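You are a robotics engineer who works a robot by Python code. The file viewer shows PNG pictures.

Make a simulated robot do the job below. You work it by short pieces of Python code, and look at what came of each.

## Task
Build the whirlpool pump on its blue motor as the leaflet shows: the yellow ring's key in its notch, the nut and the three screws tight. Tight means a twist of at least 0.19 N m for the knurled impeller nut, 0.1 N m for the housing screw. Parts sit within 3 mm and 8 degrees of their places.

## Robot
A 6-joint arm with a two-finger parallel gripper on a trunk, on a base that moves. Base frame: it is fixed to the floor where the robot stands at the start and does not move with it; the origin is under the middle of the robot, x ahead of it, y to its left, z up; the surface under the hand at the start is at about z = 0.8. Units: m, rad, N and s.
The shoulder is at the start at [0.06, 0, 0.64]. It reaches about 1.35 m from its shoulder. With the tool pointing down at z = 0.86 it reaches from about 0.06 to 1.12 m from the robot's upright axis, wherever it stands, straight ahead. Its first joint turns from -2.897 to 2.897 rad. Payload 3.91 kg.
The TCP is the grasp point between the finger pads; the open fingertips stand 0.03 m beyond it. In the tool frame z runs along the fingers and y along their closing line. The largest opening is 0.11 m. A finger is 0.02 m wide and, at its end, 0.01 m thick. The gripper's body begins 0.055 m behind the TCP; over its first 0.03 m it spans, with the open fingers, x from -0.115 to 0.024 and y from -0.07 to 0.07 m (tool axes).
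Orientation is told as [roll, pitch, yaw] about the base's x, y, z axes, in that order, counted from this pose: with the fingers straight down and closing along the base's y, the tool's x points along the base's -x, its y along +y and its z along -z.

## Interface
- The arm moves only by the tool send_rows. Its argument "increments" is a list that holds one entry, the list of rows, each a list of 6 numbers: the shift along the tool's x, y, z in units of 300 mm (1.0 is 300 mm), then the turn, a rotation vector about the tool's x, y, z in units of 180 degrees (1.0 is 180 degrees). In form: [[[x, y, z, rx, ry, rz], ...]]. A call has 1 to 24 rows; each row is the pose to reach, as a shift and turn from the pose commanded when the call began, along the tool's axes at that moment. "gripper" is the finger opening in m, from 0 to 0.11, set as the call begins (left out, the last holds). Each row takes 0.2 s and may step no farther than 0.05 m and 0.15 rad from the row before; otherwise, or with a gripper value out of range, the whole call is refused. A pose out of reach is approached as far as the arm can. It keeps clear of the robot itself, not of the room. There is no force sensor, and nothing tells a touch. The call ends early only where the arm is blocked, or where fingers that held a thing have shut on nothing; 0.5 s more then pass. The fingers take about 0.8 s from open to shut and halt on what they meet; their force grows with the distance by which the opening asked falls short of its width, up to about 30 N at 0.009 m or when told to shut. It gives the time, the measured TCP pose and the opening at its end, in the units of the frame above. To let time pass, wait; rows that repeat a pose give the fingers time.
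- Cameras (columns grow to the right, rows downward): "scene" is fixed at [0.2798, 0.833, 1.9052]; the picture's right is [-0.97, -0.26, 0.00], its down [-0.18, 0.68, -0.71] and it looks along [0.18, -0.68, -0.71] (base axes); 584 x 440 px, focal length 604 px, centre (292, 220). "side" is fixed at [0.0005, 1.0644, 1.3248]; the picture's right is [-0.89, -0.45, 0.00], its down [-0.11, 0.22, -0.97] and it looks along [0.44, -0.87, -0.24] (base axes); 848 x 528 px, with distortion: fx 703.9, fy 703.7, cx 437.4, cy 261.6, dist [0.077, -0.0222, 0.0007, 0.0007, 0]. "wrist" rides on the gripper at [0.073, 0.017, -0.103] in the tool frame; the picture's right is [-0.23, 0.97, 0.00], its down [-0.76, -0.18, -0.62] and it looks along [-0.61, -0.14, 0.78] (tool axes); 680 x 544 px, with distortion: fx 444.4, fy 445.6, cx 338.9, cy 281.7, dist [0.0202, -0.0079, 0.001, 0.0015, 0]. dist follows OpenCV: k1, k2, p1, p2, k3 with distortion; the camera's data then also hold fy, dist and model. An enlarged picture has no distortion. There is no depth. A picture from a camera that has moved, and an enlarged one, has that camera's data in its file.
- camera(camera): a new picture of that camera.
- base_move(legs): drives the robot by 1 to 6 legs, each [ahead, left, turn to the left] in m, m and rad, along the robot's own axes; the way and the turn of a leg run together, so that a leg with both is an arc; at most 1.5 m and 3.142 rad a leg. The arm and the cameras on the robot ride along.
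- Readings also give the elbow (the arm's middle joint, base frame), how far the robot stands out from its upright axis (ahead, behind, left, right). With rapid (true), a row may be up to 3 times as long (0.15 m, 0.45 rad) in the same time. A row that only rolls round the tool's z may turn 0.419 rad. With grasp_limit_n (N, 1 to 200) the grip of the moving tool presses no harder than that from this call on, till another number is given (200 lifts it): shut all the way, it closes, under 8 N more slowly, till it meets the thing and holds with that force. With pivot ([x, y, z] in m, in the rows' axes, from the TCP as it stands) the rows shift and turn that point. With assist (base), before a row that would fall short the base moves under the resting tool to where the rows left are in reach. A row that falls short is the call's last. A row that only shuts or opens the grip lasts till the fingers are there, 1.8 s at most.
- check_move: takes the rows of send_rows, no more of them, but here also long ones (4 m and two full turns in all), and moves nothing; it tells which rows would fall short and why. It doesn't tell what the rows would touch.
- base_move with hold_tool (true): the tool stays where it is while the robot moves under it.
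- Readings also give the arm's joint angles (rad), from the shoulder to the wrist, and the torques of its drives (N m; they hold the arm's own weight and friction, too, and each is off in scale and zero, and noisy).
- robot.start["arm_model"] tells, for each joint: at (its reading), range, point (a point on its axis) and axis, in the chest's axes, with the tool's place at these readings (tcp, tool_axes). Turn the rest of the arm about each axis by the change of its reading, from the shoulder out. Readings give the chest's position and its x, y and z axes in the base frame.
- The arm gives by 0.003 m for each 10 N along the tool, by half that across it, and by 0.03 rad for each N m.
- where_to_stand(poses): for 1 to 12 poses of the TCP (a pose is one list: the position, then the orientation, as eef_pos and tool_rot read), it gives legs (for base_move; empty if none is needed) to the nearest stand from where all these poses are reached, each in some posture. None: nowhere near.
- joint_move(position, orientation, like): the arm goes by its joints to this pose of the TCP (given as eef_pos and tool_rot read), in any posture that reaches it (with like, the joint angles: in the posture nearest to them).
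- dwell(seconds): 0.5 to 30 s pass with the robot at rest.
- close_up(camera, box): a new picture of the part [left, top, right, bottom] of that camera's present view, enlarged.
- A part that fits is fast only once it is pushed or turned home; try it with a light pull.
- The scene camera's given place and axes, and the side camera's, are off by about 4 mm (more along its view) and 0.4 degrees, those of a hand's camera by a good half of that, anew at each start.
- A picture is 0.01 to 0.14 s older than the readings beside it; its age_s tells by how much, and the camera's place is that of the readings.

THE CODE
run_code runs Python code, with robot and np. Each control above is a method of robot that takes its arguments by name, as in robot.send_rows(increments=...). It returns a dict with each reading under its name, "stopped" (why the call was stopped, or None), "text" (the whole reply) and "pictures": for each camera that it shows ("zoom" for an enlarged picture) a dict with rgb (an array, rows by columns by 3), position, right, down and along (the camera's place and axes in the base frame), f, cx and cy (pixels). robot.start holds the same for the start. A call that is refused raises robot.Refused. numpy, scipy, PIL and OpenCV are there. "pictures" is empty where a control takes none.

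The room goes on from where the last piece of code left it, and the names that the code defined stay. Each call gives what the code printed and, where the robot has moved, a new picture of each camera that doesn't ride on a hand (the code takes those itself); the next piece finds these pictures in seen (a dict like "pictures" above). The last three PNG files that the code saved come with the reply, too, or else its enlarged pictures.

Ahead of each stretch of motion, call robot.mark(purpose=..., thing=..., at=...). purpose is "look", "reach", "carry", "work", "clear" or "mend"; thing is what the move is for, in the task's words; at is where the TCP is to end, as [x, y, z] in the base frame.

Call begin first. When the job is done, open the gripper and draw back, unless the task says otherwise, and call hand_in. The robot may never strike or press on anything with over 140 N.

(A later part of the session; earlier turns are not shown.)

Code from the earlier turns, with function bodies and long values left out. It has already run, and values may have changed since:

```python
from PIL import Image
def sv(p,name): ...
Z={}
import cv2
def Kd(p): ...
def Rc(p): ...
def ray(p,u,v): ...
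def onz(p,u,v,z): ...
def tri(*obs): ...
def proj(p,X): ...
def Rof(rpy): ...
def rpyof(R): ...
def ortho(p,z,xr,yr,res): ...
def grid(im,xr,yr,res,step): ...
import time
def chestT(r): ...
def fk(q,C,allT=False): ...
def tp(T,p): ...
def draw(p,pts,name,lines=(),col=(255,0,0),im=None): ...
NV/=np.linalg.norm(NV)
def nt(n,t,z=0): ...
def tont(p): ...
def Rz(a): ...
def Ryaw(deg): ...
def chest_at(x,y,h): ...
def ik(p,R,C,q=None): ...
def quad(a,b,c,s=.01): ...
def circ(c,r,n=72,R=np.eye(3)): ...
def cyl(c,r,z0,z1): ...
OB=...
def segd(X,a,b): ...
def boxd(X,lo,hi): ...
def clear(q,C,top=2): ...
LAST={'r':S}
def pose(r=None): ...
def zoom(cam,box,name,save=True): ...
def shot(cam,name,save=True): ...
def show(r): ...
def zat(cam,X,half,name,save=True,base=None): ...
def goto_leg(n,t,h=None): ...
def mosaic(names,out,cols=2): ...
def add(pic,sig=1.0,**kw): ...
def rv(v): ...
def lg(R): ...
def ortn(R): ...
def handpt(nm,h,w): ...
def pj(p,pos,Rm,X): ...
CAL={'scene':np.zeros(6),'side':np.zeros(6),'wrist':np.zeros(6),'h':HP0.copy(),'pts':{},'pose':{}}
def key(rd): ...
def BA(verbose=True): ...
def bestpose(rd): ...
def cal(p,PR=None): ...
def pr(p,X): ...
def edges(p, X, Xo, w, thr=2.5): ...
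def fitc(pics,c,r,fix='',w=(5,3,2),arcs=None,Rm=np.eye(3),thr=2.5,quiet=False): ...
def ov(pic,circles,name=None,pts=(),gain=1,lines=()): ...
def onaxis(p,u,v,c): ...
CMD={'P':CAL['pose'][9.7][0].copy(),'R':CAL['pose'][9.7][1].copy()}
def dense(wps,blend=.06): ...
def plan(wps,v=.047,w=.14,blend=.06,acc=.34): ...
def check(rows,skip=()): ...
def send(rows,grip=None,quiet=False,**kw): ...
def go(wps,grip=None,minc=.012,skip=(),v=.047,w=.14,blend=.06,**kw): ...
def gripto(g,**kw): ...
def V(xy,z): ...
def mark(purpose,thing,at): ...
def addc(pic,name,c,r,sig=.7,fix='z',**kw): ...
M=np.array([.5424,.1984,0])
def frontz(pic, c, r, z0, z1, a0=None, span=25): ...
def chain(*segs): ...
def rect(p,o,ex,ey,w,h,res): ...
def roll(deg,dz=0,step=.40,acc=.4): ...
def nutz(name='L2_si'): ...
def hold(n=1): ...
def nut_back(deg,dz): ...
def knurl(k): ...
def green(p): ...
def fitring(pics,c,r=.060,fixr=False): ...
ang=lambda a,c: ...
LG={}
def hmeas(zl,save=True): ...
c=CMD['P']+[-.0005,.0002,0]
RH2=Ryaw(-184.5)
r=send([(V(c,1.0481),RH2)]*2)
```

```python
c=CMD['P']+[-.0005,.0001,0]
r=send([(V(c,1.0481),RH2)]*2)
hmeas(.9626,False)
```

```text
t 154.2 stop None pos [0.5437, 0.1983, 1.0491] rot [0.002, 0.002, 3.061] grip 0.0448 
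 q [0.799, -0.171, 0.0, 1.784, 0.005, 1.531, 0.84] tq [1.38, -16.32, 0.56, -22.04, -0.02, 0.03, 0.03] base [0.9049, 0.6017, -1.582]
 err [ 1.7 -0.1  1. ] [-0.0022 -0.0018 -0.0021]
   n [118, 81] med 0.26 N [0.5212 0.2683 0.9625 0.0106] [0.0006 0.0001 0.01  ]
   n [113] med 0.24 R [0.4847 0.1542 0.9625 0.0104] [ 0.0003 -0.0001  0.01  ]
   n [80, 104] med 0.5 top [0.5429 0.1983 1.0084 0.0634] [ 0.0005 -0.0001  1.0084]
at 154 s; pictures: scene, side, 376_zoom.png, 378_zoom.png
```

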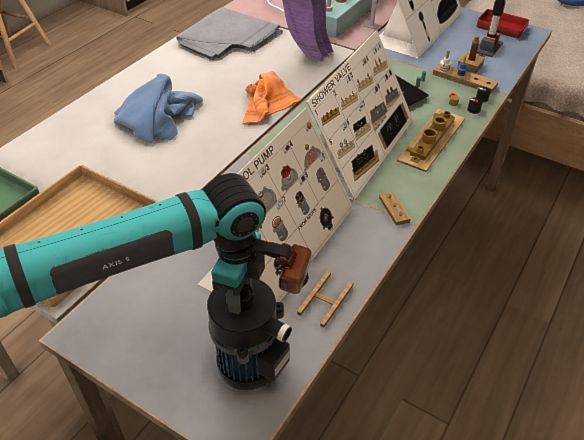

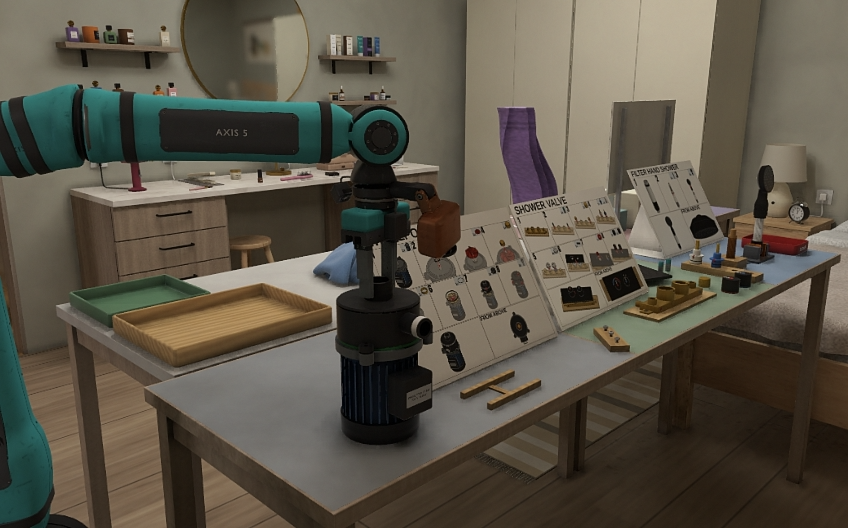

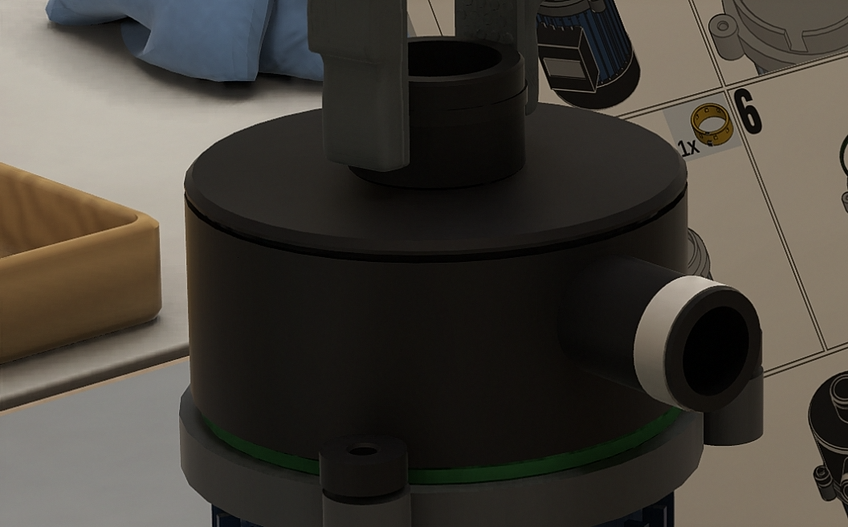

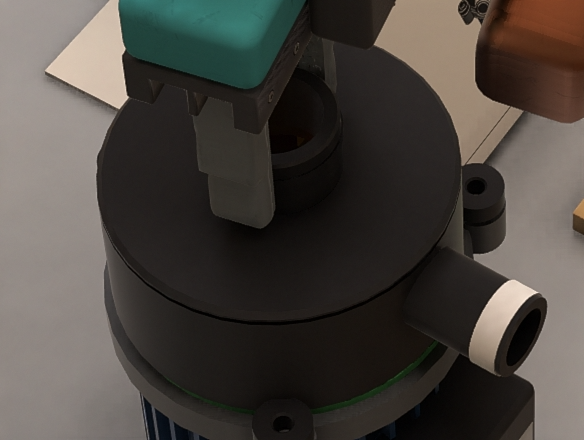

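```python
OB.pop('housing')
od=np.array([np.cos(np.radians(162.3)),np.sin(np.radians(162.3)),0])
OB['motor']=np.r_[cyl(M,.084,.8,.963),cyl(M,.0635,.963,1.012),cyl(M,.023,1.012,1.04),np.concatenate([cyl(M+od*d,.017,.97,1.008) for d in(.075,.09)])]
c=CMD['P']+[.0005,0,0]
mark('clear','black housing',V(c,1.16))
r=send([(c,RH2)]*2,.066,quiet=True)
r=go([(V(c,1.16),RH2)])
hmeas(.9626,False)
x,y,h=r['robot x, y, heading']
l1=goto_leg(.35,.90);d=Rz(-h)@(-NV)*.6126;l3=Rz(-(h+1.571))@(nt(-.03,.25)-nt(-.04,.51))
legs=[l1,[float(d[0]),float(d[1]),1.571],[float(l3[0]),float(l3[1]),0.]];print(legs)
def drive(legs):
    r0=LAST['r'];r=robot.base_move(legs=legs);r.pop('pictures',None);LAST['r']=r
    a=r0['robot x, y, heading'];b=r['robot x, y, heading'];Rb=Rz(b[2]-a[2])
    CMD['P']=Rb@(CMD['P']-[a[0],a[1],0])+[b[0],b[1],0];CMD['R']=Rb@CMD['R'];show(r);P,R=pose(r);print(tont(b),' err',(P-CMD['P'])*1000,lg(R@CMD['R'].T));return r
mark('reach','housing screws',V(CAL['pts']['s1'],.849))
r=drive(legs)
time.sleep(.3);shot('wrist','wW');zat('scene',CAL['pts']['s2'],49,'W_sc');zat('side',V(M,.99),71,'V_si')
```

```text
rows 5 limit margin 0.28 q end [ 0.79 -0.14  0.    1.55 -0.    1.73  0.84] [(0.077, ('body', 'motor')), (0.077, ('brown', 'motor')), (0.116, ('cam', 'motor'))]
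t 156.5 stop None pos [0.5428, 0.1995, 1.1619] rot [0.0, 0.002, 3.059] grip 0.0657 
 q [0.801, -0.147, 0.0, 1.555, 0.002, 1.731, 0.84] tq [1.26, -15.84, 0.23, -20.56, 0.1, 0.01, 0.01] base [0.9049, 0.6017, -1.582]
 err [0.3 1.1 1.9] [-0.0002 -0.002  -0.0041]
   n [120, 81] med 0.26 N [0.5211 0.2684 0.9626 0.0105] [0.0005 0.0002 0.01  ]
   n [112] med 0.22 R [0.4845 0.1545 0.9626 0.0104] [0.     0.0001 0.01  ]
   n [84, 120] med 0.5 top [0.5429 0.1981 1.0083 0.0634] [ 0.0005 -0.0003  1.0083]
[[-0.15706138778351786, -0.31384888791348003, 0.0], [-0.16865474115769036, -0.5889264285842777, 1.571], [-0.06201844229635198, -0.2526929219727653, 0.0]]
t 164.1 stop None pos [0.4436, -0.1101, 1.1622] rot [0.001, -0.001, -1.651] grip 0.0657 
 q [0.798, -0.148, 0.0, 1.553, 0.002, 1.733, 0.841] tq [1.16, -14.97, 0.35, -20.45, 0.12, -0.14, 0.1] base [0.0399, 0.2471, -0.011]
[-0.0325  0.2482]  err [0.3262 5.1179 2.2   ] [-0.0011 -0.0009 -0.0019]
at 164 s; pictures: scene, side, wW.png, W_sc.png, V_si.png
```

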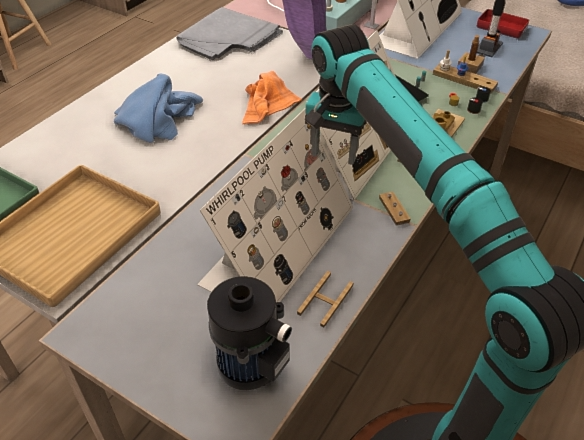

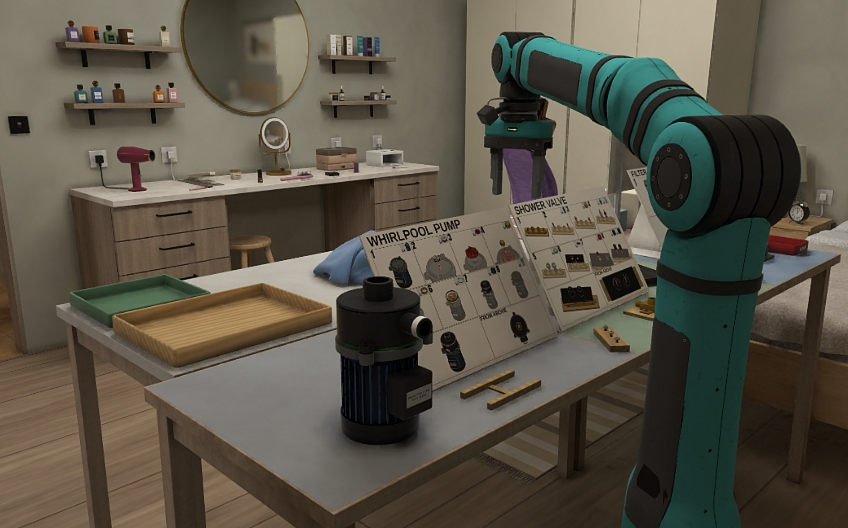

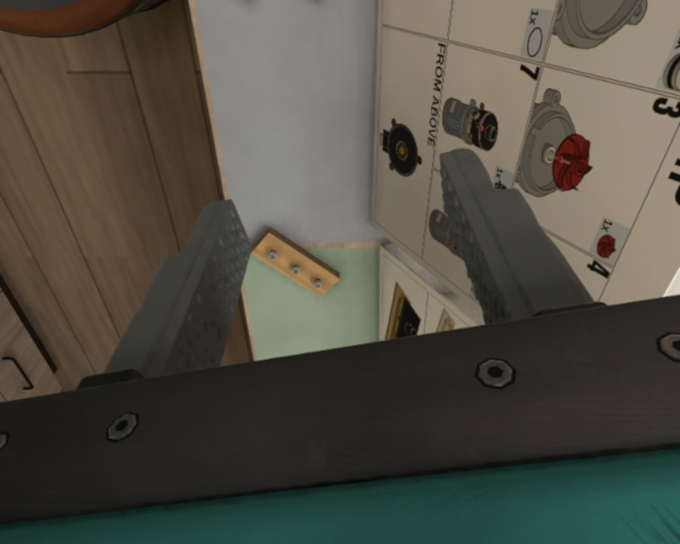

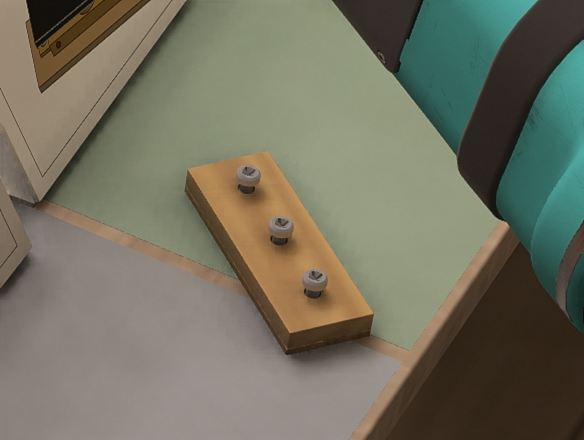

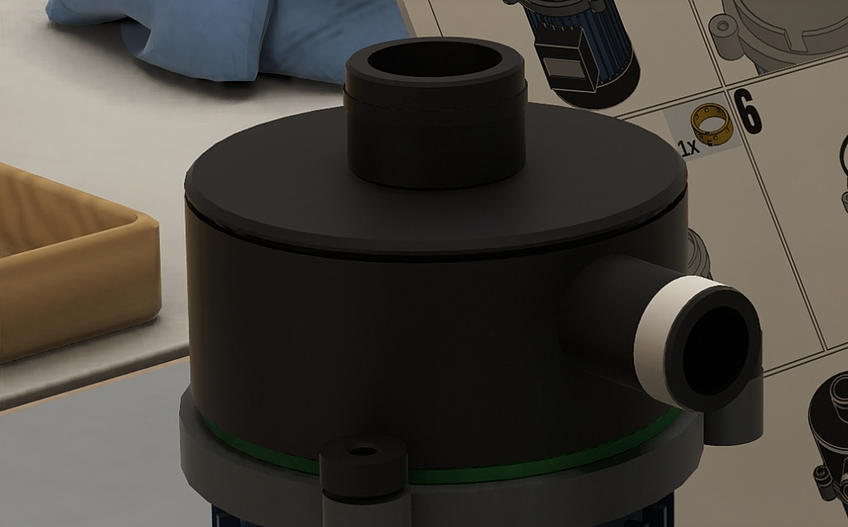

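```python
P,R=bestpose(LAST['r']);CMD['P']=P.copy();CMD['R']=rv(.5*lg(R@CMD['R'].T))@CMD['R']
zat('side',CAL['pts']['s2'],71,'W_si',False);zat('wrist',CAL['pts']['s2'],57,'wW1')
p=cal('i_si');s3=CAL['pts']['s3']
for u,v in[(572,220),(572,229),(607,220),(588,245),(579,238),(598,238)]:print(onaxis(p,u,v,s3))
HOFF=np.array([-.0035,0,.0265])
def Rscrew(yaw): return Ryaw(yaw)@rv([0,np.radians(-12),0])
def tcp_for(X,R,off): return np.asarray(X)-R@off
s=CAL['pts']['s1'];R1=Rscrew(-100)
mark('reach','housing screw 1',tcp_for(V(s,.8215),R1,HOFF))
r=go([(tcp_for(V(s,.95),R1,HOFF),R1),(tcp_for(V(s,.842),R1,HOFF),R1)],grip=.024,blend=.08)
time.sleep(.4);shot('wrist','wX');zat('wrist',s,80,'wX1')
P,R=bestpose(r);print(P+R@HOFF)
```

```text
[0.0055 0.8221]
[0.0053 0.8189]
[0.0059 0.8232]
[0.0003 0.8138]
[0.0028 0.8159]
[0.0033 0.8166]
rows 12 limit margin 0.3 q end [ 1.16  0.08  0.    1.87 -0.13  1.02  0.63] [(0.055, ('body', 'leaflet2')), (0.059, ('body', 'leaflet')), (0.074, ('brown', 'leaflet2'))]
t 167.0 stop None pos [0.3303, -0.363, 0.8656] rot [0.001, -0.209, -1.745] grip 0.0243 
 q [1.166, 0.068, 0.0, 1.881, -0.127, 1.016, 0.623] tq [0.44, -30.08, 0.39, -20.53, -0.14, -0.28, 0.11] base [0.04, 0.2472, -0.011]
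 err [-1.6652  0.4354 -1.5932] [ 0.0003 -0.001   0.0005]
[ 0.3291 -0.3716  0.8403]
at 167 s; pictures: scene, side, wW1.png, wX.png, wX1.png
```

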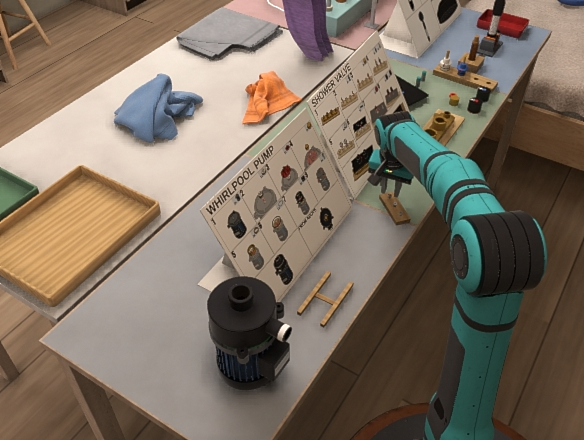

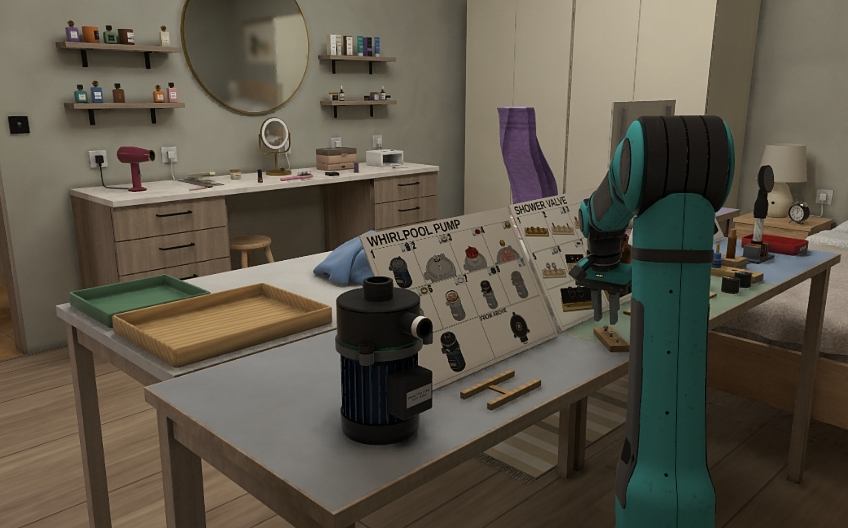

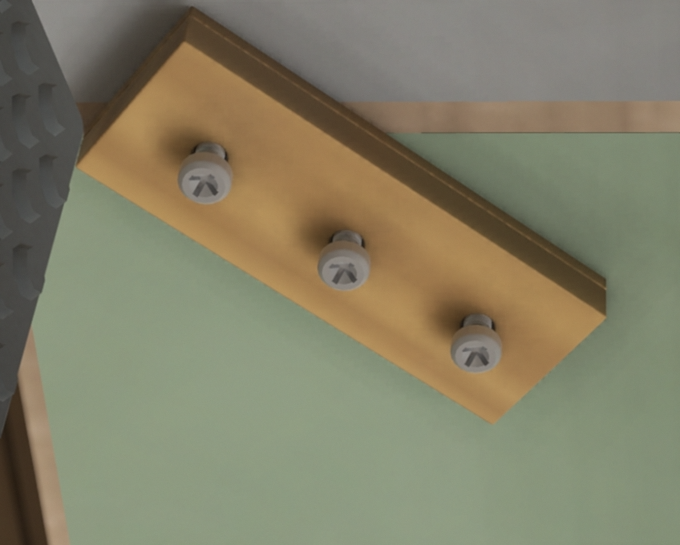

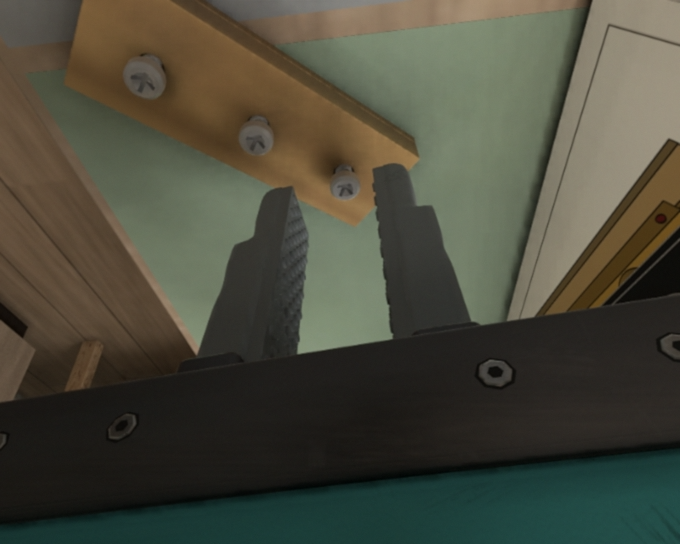

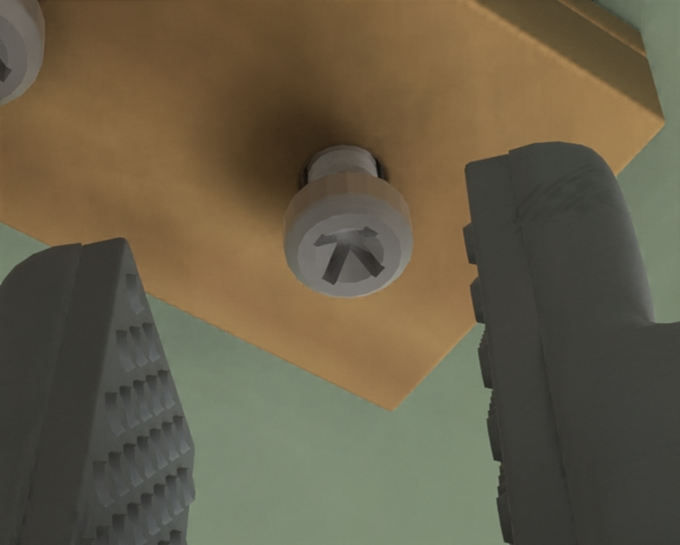

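```python
zoom('wrist',[100,40,300,200],'wX2',False)
for k in('s1','s2','s3'):
    for pic in('wW1','wX1' if k=='s1' else 'wX2'):
        addc(pic,k,V(CAL['pts'][k],.8238),.0045,sig=1.5,w=(8,5,3),thr=.5)
add('wX1',1.5,s1=(348,251))
add('wW1',1,s3=(204,185),s2=(343,272.5),s1=(475.5,356))
zat('side',V(s,.87),71,'X_si');zat('scene',V(s,.87),49,'X_sc');sv(Z['wX2'],'wX2.png')
```

```text
n [120] med 0.51 wW1 s1 [ 0.3316 -0.3727  0.8238  0.0057] [475.4 345.7]
   n [117] med 1.52 wX1 s1 [ 0.3303 -0.3723  0.8238  0.0046] [338.9 240.3]
   n [120] med 1.0 wW1 s2 [ 0.3118 -0.3441  0.8238  0.0047] [339.7 266.5]
   n [116] med 0.97 wX2 s2 [ 0.3121 -0.3429  0.8238  0.0046] [522.2 331.9]
   n [120] med 0.97 wW1 s3 [ 0.2931 -0.3146  0.8238  0.0046] [200.6 178.6]
   n [107] med 1.0 wX2 s3 [ 0.2934 -0.3137  0.8238  0.0043] [136.5 128.1]
at 167 s; pictures: X_si.png, X_sc.png, wX2.png
```

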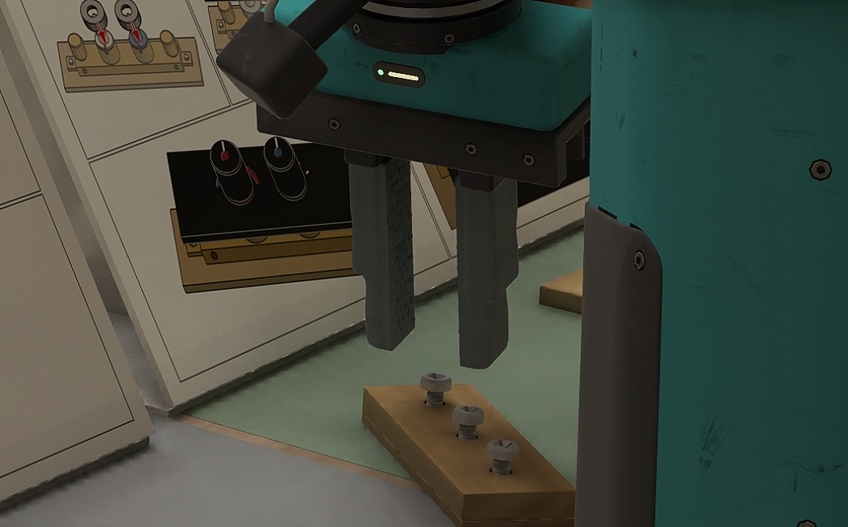

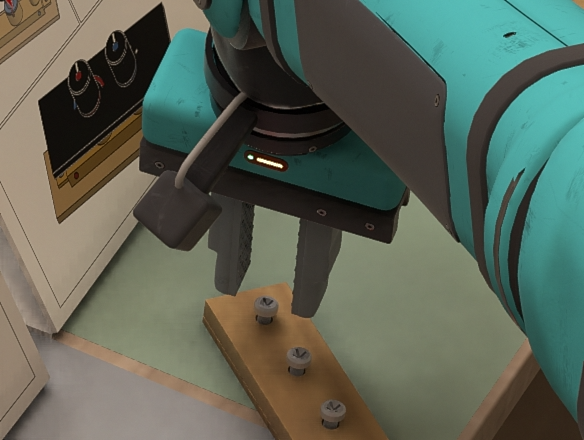

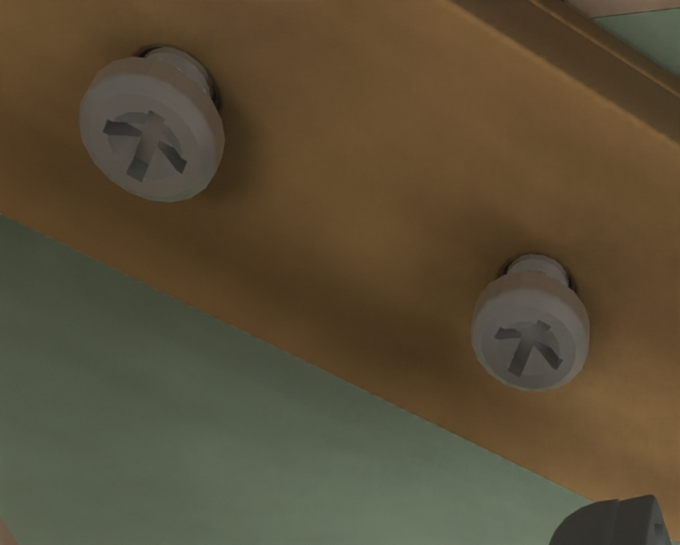

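```python
add('wX2',1.5,s3=(145,146),s2=(529,348))
add('X_si',Hbp=(334.5,124),Hbm=(471.5,149),Ham=(529,160),Hl=(380.5,72));add('X_sc',Hap=(159.5,165.5),Hbm=(321.5,212),Ham=(370,226),Hl=(250.5,157))
BA(False)
for k in('scene','side','wrist'):print(CAL[k])
for k in('s1','s2','s3','lugN','lugR','lugF','wall'):print(k,CAL['pts'][k])
P,R=bestpose(LAST['r']);s=CAL['pts']['s1'];d=V(s,.8213)-(P+R@HOFF);print(P+R@HOFF,d,lg(R@CMD['R'].T))
CMD['P']=CMD['P']+[-.0007,.0003,-.0013]
```

```text
rms 0.458466996074878 []
[-0.0004  0.0026  0.0002 -0.003   0.0028 -0.001 ]
[-0.0027  0.0027 -0.0016  0.0001  0.003   0.0061]
[-0.0035 -0.0005  0.0027  0.0011 -0.0016 -0.0005]
s1 [ 0.3305 -0.3741  0.8233]
s2 [ 0.3116 -0.3449  0.8231]
s3 [ 0.2926 -0.3154  0.823 ]
lugN [0.5204 0.2683 0.9525]
lugR [0.4844 0.1542 0.9524]
lugF [0.6123 0.1759 0.9517]
wall [0.5425 0.1984 0.9634]
[ 0.3291 -0.3717  0.8405] [ 0.0014 -0.0024 -0.0192] [ 0.0023 -0.0033  0.0009]
at 167 s; pictures: none, as the robot has not moved
```

```python
c=CMD['P']+[.0011,-.0021,-.0191]
r=go([(c+[0,0,.01],R1),(c,R1)],v=.012,blend=.004)
time.sleep(.4);zat('wrist',s,80,'wX1',False);P,R=bestpose(r);print(P+R@HOFF)
r=gripto(0,grasp_limit_n=20)
time.sleep(.3);zat('wrist',s,80,'wX3');zat('side',V(s,.84),71,'X2_si')
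```

```text
rows 4 limit margin 0.66 q end [ 1.16  0.09  0.    1.9  -0.14  0.98  0.64] [(0.044, ('body', 'leaflet2')), (0.05, ('body', 'leaflet')), (0.063, ('brown', 'leaflet2'))]
t 168.2 stop None pos [0.3309, -0.3653, 0.8483] rot [0.001, -0.209, -1.745] grip 0.0243 
 q [1.166, 0.082, 0.0, 1.899, -0.129, 0.984, 0.628] tq [1.11, -30.29, 0.58, -20.07, -0.15, -0.33, 0.07] base [0.04, 0.2472, -0.011]
 err [-1.4652 -0.0646  1.5068] [ 0.0003 -0.001   0.0005]
[ 0.3302 -0.3742  0.8228]
t 169.8 stop None pos [0.3314, -0.3646, 0.8467] rot [0.001, -0.211, -1.745] grip 0.0101 
 q [1.164, 0.082, 0.0, 1.901, -0.133, 0.983, 0.632] tq [0.43, -29.55, 0.52, -20.15, -0.08, -0.05, 0.07] base [0.04, 0.2472, -0.011]
 err [-0.9652  0.6354 -0.0932] [-0.0017 -0.0007  0.0005]
at 170 s; pictures: scene, side, wX3.png, X2_si.png
```

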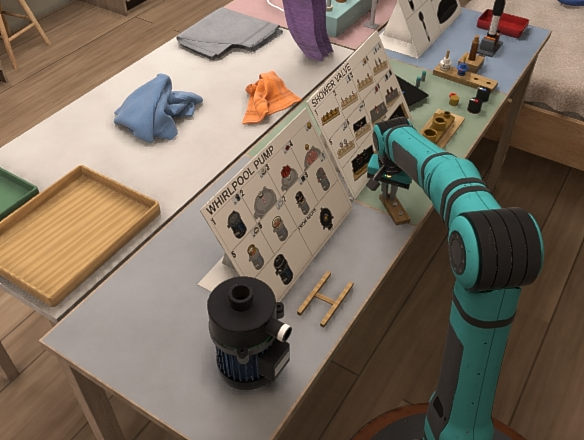

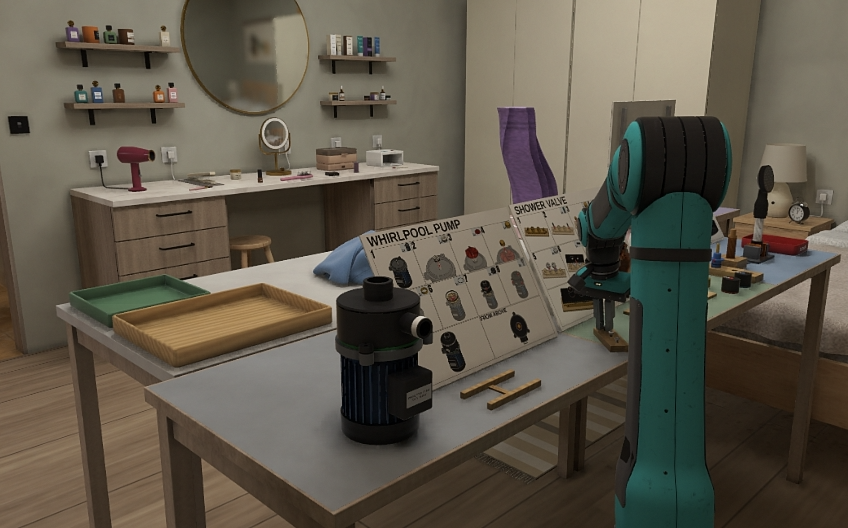

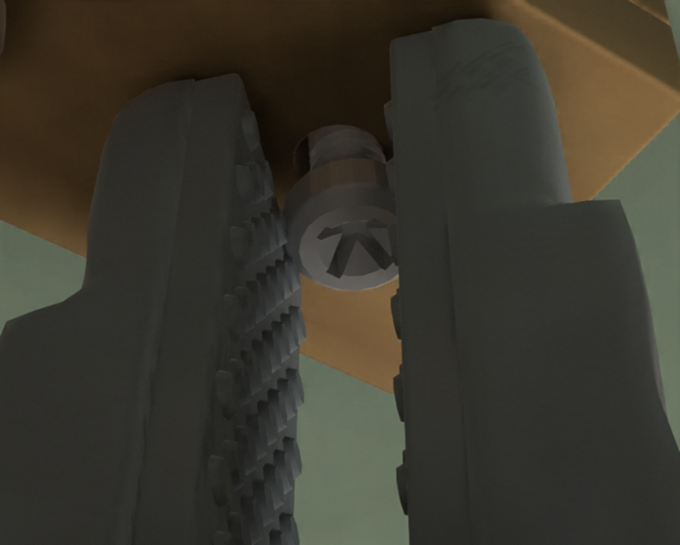

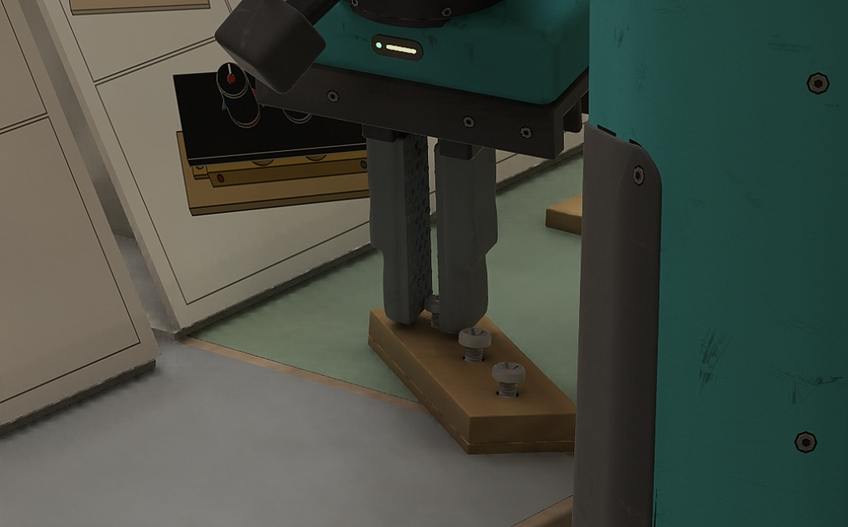

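```python
HL={}
HL['N']=fitc(['V_si','V_sc'],V(LG['lugN'],.9626),.0105,thr=.3)[:3];HL['R']=fitc(['V_sc'],V(LG['lugR'],.9625),.0105,fix='z',thr=.5)[:3];HL['F']=np.array([.6125,.176,.9625]);print(HL)
AZ={'N':107.4,'R':217.3,'F':-17.8}
def outw(k): a=np.radians(AZ[k]);return np.array([np.cos(a),np.sin(a),0])
def HW(X,R): return (tcp_for(X,R,HOFF),R)
k='N';R2=Rscrew(AZ[k]-180)
rows=chain(([(c+[0,0,.024],R1)],dict(v=.012)),([HW([.34,-.33,1.0],R1),HW([.42,.12,1.11],Rscrew(-85)),HW(V(HL[k]+outw(k)*.02,1.09),R2),HW(V(HL[k]+outw(k)*.004,1.02),R2),HW(V(HL[k]+outw(k)*.001,.989),R2)],dict(blend=[.1,.1,.04,.015])))
assert check(rows)>.015
r=send(rows)
def lookscrew(k,z=.975):
    time.sleep(.4);X=V(HL[k],z);zat('wrist',X,90,'wY');zat('side',X,71,'Y_si',False);zat('scene',X,49,'Y_sc',False)
    out=[]
    for n in('Y_si','Y_sc'):
        p=cal(n);u,v=np.round(pr(p,X)).astype(int);im=np.asarray(p['rgb'],float)[v-80:v+80,u-70:u+70];im=255*(im/255)**.6
        out.append(cv2.resize(im,None,fx=4,fy=4,interpolation=cv2.INTER_CUBIC).clip(0,255));q=dict(p);q.update(rgb=out[-1],f=p['f']*4,cx=(p['cx']-(u-70)+.5)*4-.5,cy=(p['cy']-(v-80)+.5)*4-.5);Z[n+'4']=q
    mosaic(out,'Y4.png');Image.fromarray((255*(np.asarray(Z['wY']['rgb'])/255)**.6).astype(np.uint8)).save('wY.png')
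    P,R=bestpose(LAST['r']);print('head pt',P+R@HOFF,'rel',P+R@HOFF-HL[k])
lookscrew(k)
```

```text
n [120, 81] med 0.27    n [105] med 0.31 {'N': array([0.521 , 0.2683, 0.9625]), 'R': array([0.4844, 0.1543, 0.9625]), 'F': array([0.6125, 0.176 , 0.9625])}
rows 27 limit margin 0.34 q end [-0.19 -0.31  0.    1.97 -0.21  1.46  1.47] [(0.028, ('brown', 'motor')), (0.046, ('body', 'leaflet2')), (0.051, ('body', 'leaflet'))]
t 177.0 stop None pos [0.5184, 0.2765, 1.0158] rot [0.0, -0.209, -1.268] grip 0.0101 
 q [-0.183, -0.316, 0.0, 1.972, -0.208, 1.463, 1.459] tq [0.58, -6.93, 0.44, -20.82, -0.38, -0.07, 0.12] base [0.04, 0.2472, -0.011]
 err [ 0.3288 -1.3142  1.6068] [ 0.0004  0.0001 -0.0009]
head pt [0.5206 0.2673 0.9902] rel [-0.0005 -0.001   0.0277]
at 177 s; pictures: scene, side, Y4.png, wY.png
```

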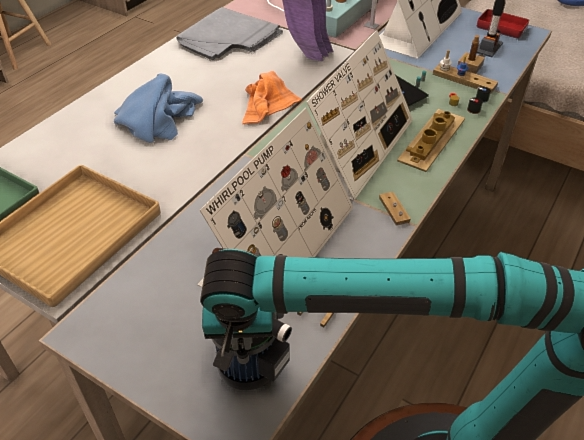

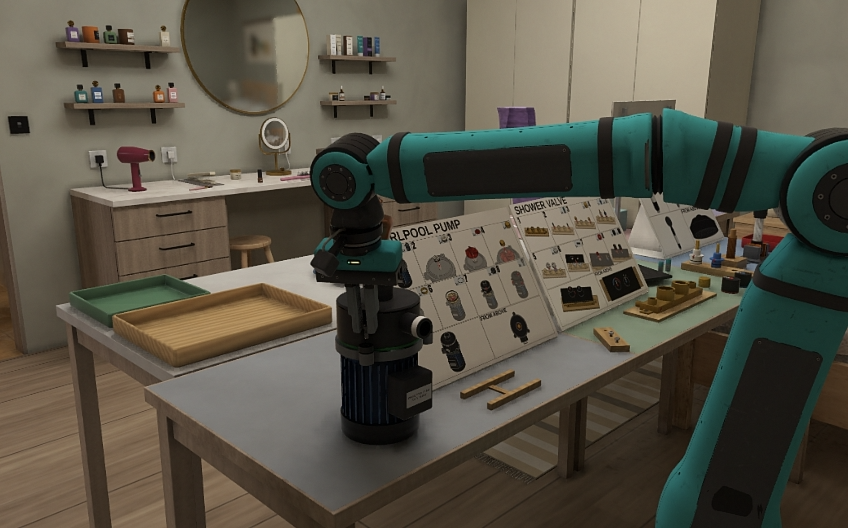

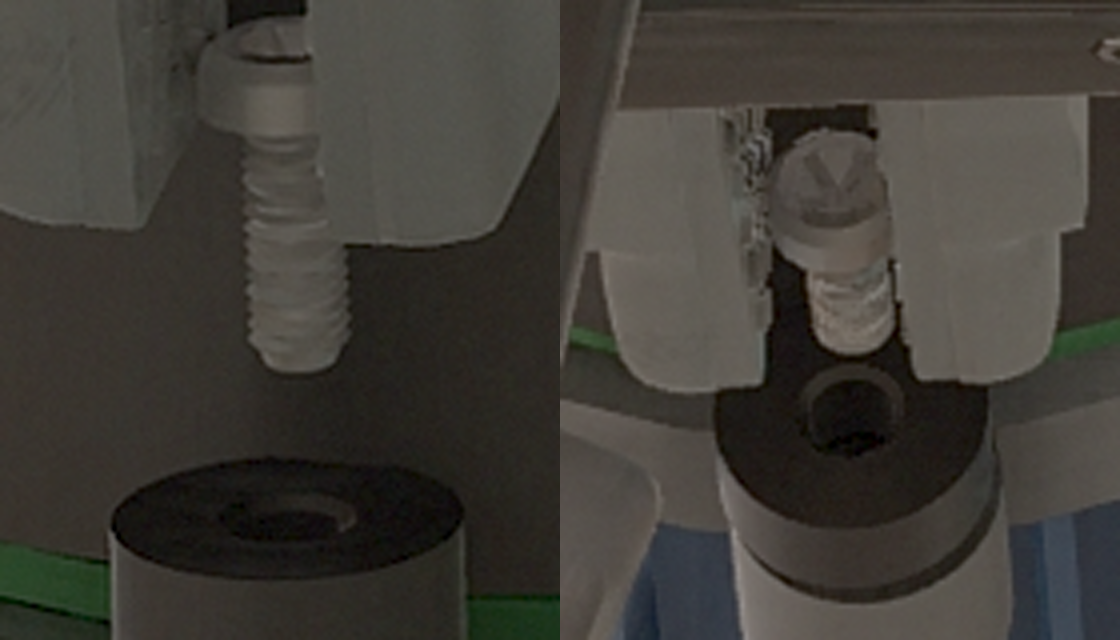

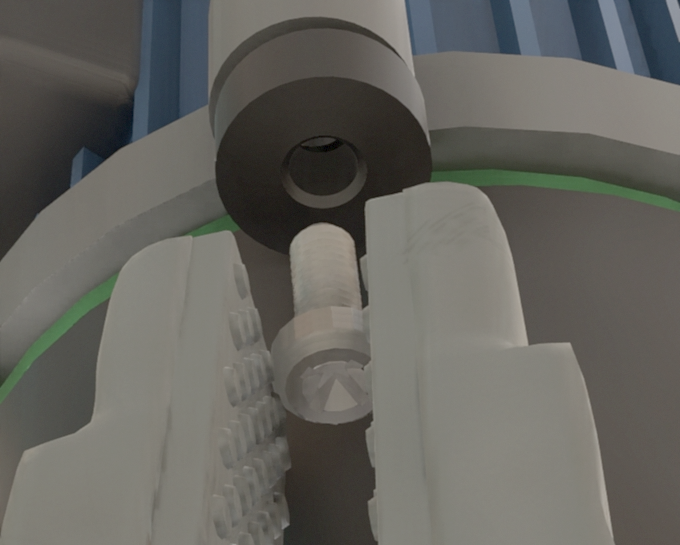

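```python
def shifted(p,X,u,v):
    # shift the wrist camera sideways so that known point X falls on (u,v)
    p=dict(p);o,d=ray(p,u,v);w=X-o;p['position']=o+(w-d*(w@d));return p
a,b=Z['Y_si4'],Z['Y_sc4'];w=cal('wY')
h=tri((a,288,517),(b,293,412));print('hole',h,tri((a,288,517),(w,324,171)))
w=shifted(w,HL[k],324,171)
h=tri((a,288,517),(b,293,412),(w,324,171))[0]
for nm,ob in[('tip',[(a,301,359),(b,293,329),(w,322,244)]),('head',[(a,281,40),(b,271,170),(w,328,385)])]:
    x,e=tri(*ob);print(nm,(x-h)*1000,e*1000)
```

```text
hole (array([0.5209, 0.2683, 0.9625]), array([0., 0.])) (array([0.521 , 0.2681, 0.9625]), array([0., 0.]))
tip [-0.3751 -1.1633  9.7224] [0.0471 0.0891 0.0517]
head [-0.092  -0.9373 29.9322] [0.3505 0.78   0.8343]
at 177 s; pictures: none, as the robot has not moved
```

```python
c=CMD['P']+[.0002,.0009,0]
mark('carry','housing screw 1',c+[0,0,-.023])
r=go([(c+[0,0,-.004],R2),(c+[0,0,-.023],R2)],v=.005,blend=.002,minc=.004)
lookscrew(k,.968)
```

```text
rows 7 limit margin 0.55 q end [-0.19 -0.31  0.    2.02 -0.21  1.41  1.47] [(0.005, ('brown', 'motor')), (0.039, ('body', 'motor')), (0.085, ('fl', 'motor'))]
t 178.7 stop None pos [0.519, 0.2778, 0.9953] rot [0.0, -0.209, -1.268] grip 0.0101 
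 q [-0.187, -0.314, 0.0, 2.009, -0.209, 1.424, 1.471] tq [0.61, -2.68, 0.34, -18.27, -0.04, -0.53, 0.07] base [0.04, 0.2472, -0.011]
 err [ 0.7288 -0.9142  4.1068] [ 0.0004  0.0001 -0.0009]
head pt [0.5215 0.2687 0.9693] rel [0.0005 0.0003 0.0069]
at 179 s; pictures: scene, side, Y4.png, wY.png
```

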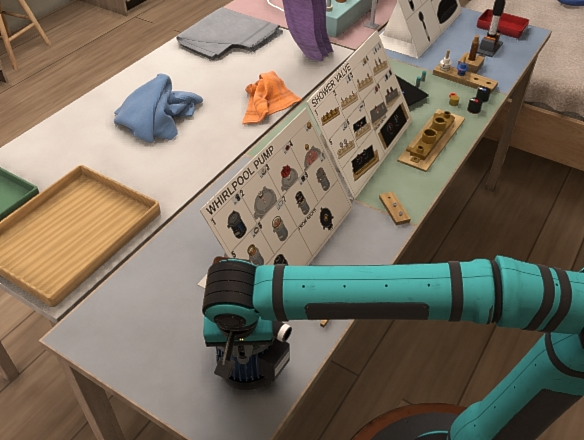

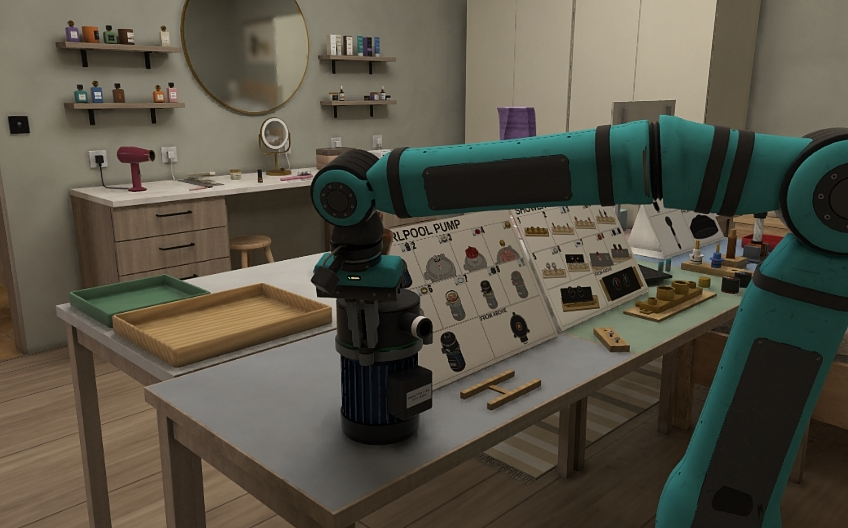

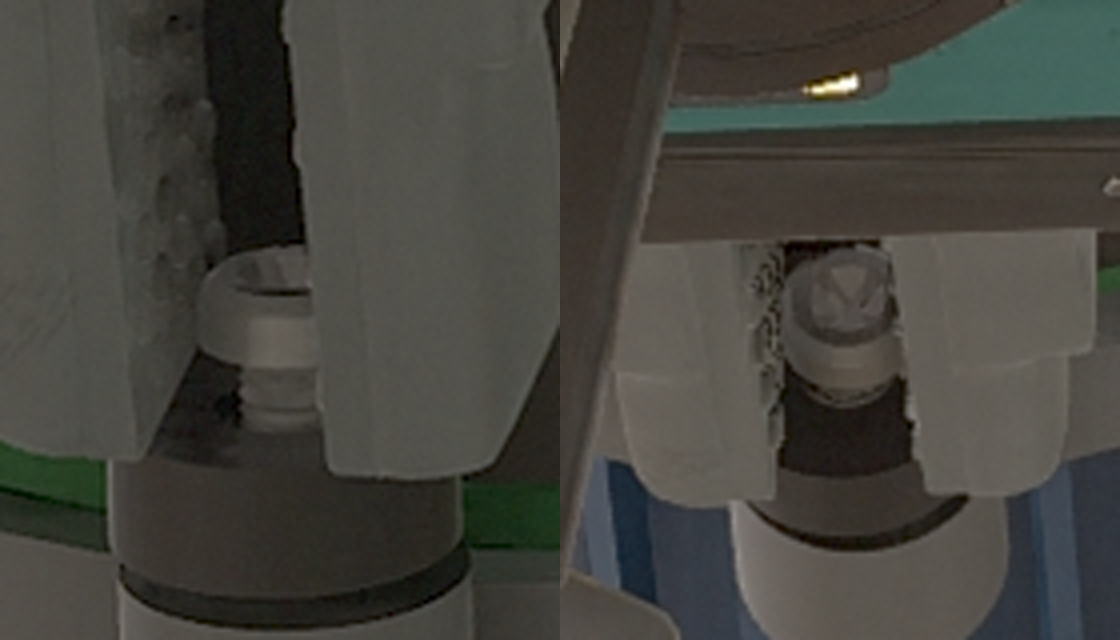

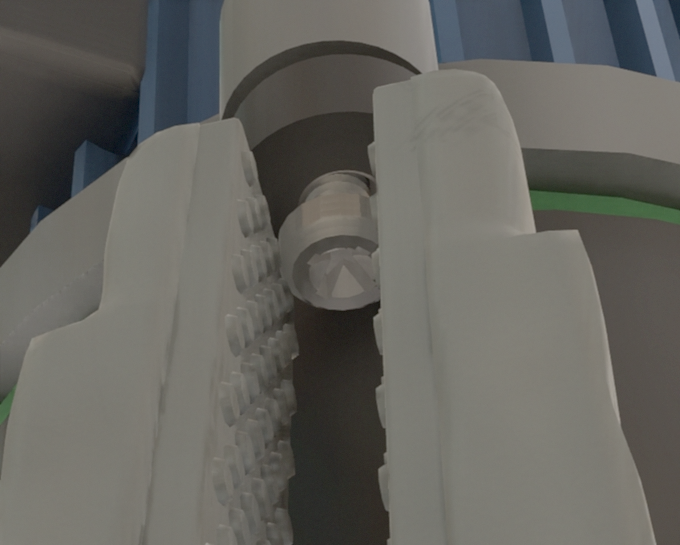

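```python
def release_and_next(k,R2,sname,yaw,n,via):
    X=CMD['P']+CMD['R']@HOFF;s=CAL['pts'][sname];R1=Rscrew(yaw)
    mark('clear','housing screw %d'%(n-1),tcp_for(V(X,1.08),R2,HOFF))
    send([(CMD['P']+[0,0,.002],R2)]*2,.024,quiet=True)
    mark('reach','housing screw %d'%n,tcp_for(V(s,.8212),R1,HOFF))
    rows=plan([HW(V(X+outw(k)*.006,1.01),R2),HW(V(X+outw(k)*.02,1.09),R2)]+via+[HW(V(s,.95),R1),HW(V(s,.84),R1)],blend=[.02,.05]+[.1]*len(via)+[.06])
    ok=check(rows,skip=('motor',));check(rows[2:]);assert ok>.015
    r=send(rows);time.sleep(.4);zat('wrist',s,80,'wX1');P,R=bestpose(r);print(P+R@HOFF,pr(cal('wX1'),s))
    zat('side',V(M,.98),71,'V_si');zat('scene',V(M,.98),55,'V_sc');return s,R1
s,R1=release_and_next('N',R2,'s2',-60,2,[HW([.42,.12,1.10],Rscrew(-68))])
```

```text
rows 22 limit margin 0.37 q end [ 1.23  0.02  0.    1.95  0.05  0.97 -0.22] [(0.054, ('brown', 'leaflet2')), (0.088, ('body', 'leaflet2')), (0.089, ('body', 'leaflet'))]
rows 20 limit margin 0.37 q end [ 1.23  0.02  0.    1.95  0.05  0.97 -0.22] [(0.054, ('brown', 'leaflet2')), (0.088, ('body', 'leaflet2')), (0.089, ('body', 'leaflet'))]
t 185.2 stop None pos [0.307, -0.34, 0.8659] rot [0.002, -0.207, -1.051] grip 0.0241 
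 q [1.237, 0.01, 0.0, 1.946, 0.052, 0.977, -0.22] tq [0.51, -26.94, 0.45, -20.17, 0.18, -0.28, 0.1] base [0.04, 0.2472, -0.011]
 err [-0.1148 -2.8159  0.7068] [ 0.0031 -0.0005 -0.0034]
[ 0.3118 -0.3479  0.8405] [341.4304 247.2495]
at 185 s; pictures: scene, side, wX1.png, V_si.png, V_sc.png
```

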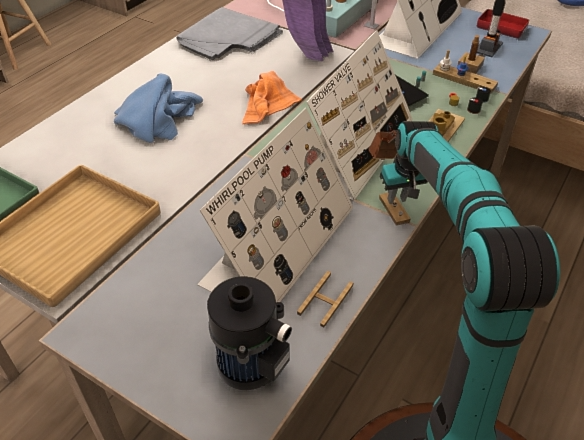

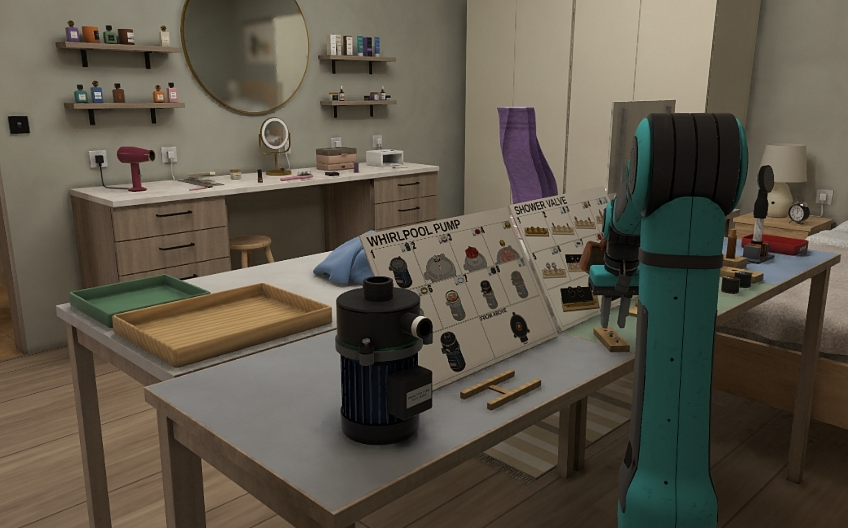

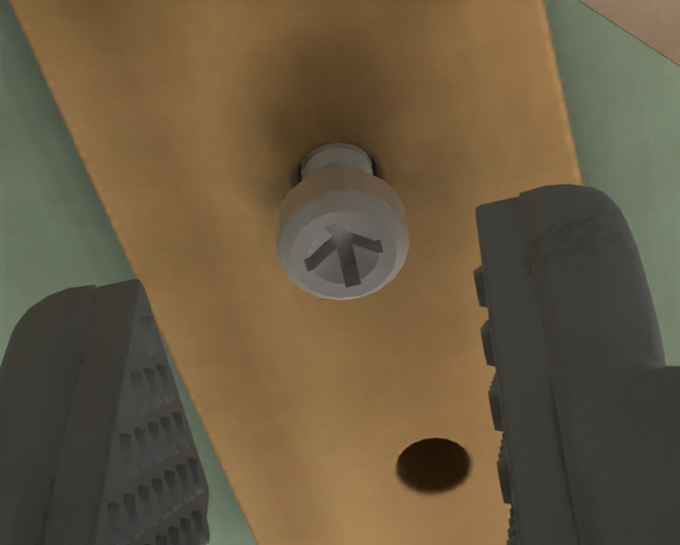

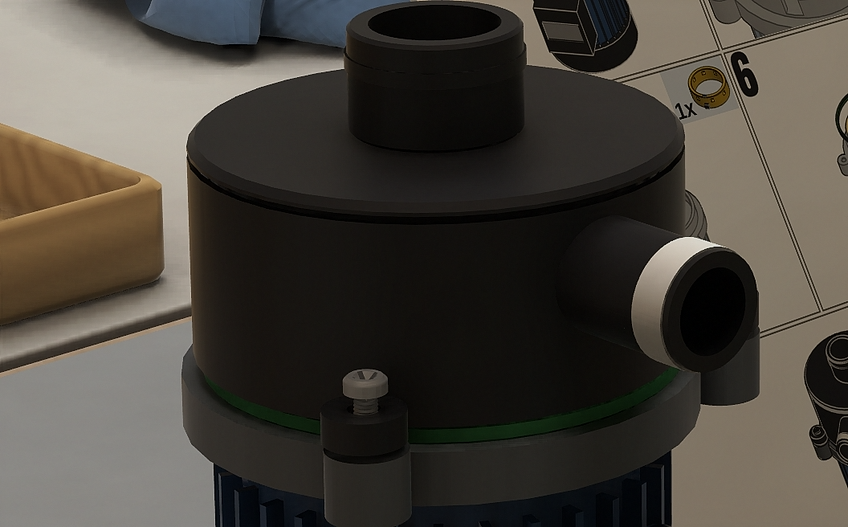

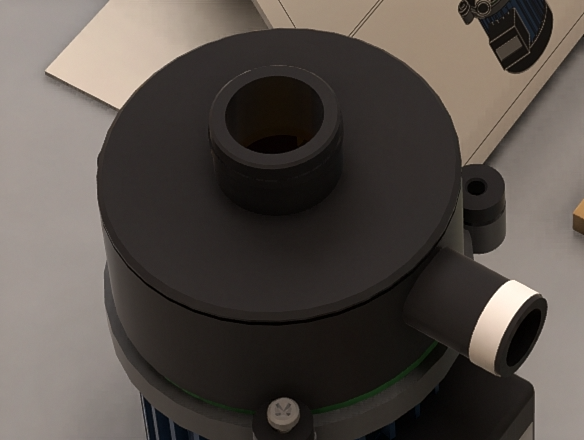

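```python
def pick_and_carry(uv,s,R1,k,n,via):
    P,R=bestpose(LAST['r']);x=onz(cal('wX1'),*uv,.8232);d=V(x,.8205)-(P+R@HOFF);print('shift',d);d[:2]*=.85
    c=CMD['P']+d
    r=go([(c+[0,0,.01],R1),(c,R1)],v=.012,blend=.004,quiet=True);r=gripto(0)
    assert .009<r['grip_width']<.012
    R2=Rscrew(AZ[k]-180);mark('carry','housing screw %d'%n,tcp_for(V(HL[k],.968),R2,HOFF))
    rows=chain(([(c+[0,0,.024],R1)],dict(v=.012)),(via+[HW(V(HL[k]+outw(k)*.02,1.09),R2),HW(V(HL[k]+outw(k)*.004,1.02),R2),HW(V(HL[k]+outw(k)*.0015,.989),R2)],dict(blend=[.1]*len(via)+[.04,.015])))
    assert check(rows)>.015
    r=send(rows);lookscrew(k);return R2
k='R';R2=pick_and_carry((343,253),s,R1,k,2,[HW([.32,-.30,1.0],Rscrew(-45))])
```

```text
shift [ 0.      0.0025 -0.02  ]
rows 4 limit margin 0.58 q end [ 1.23  0.02  0.    1.98  0.05  0.94 -0.22] [(0.045, ('brown', 'leaflet2')), (0.079, ('body', 'leaflet')), (0.079, ('body', 'leaflet2'))]
t 188.2 stop None pos [0.3077, -0.336, 0.8464] rot [0.0, -0.209, -1.043] grip 0.0102 
 q [1.234, 0.016, 0.0, 1.979, 0.052, 0.939, -0.229] tq [0.59, -25.62, 0.27, -20.09, 0.24, -0.11, 0.07] base [0.04, 0.2472, -0.011]
 err [ 0.5644 -0.9036  1.1803] [0.0004 0.0002 0.0042]
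rows 23 limit margin 0.44 q end [ 0.33 -0.4   0.    2.03  0.18  1.39 -1.02] [(0.028, ('brown', 'motor')), (0.046, ('brown', 'leaflet2')), (0.051, ('body', 'motor'))]
t 193.9 stop None pos [0.4759, 0.1479, 1.0161] rot [0.0, -0.211, 0.652] grip 0.0102 
 q [0.34, -0.398, 0.0, 2.032, 0.18, 1.396, -1.025] tq [1.49, -1.62, 0.62, -21.14, 0.55, -0.19, 0.04] base [0.04, 0.2472, -0.011]
 err [-0.1954 -0.0872  1.9068] [ 0.0009 -0.0012  0.001 ]
head pt [0.4831 0.1526 0.9899] rel [-0.0013 -0.0017  0.0274]
at 194 s; pictures: scene, side, Y4.png, wY.png
```

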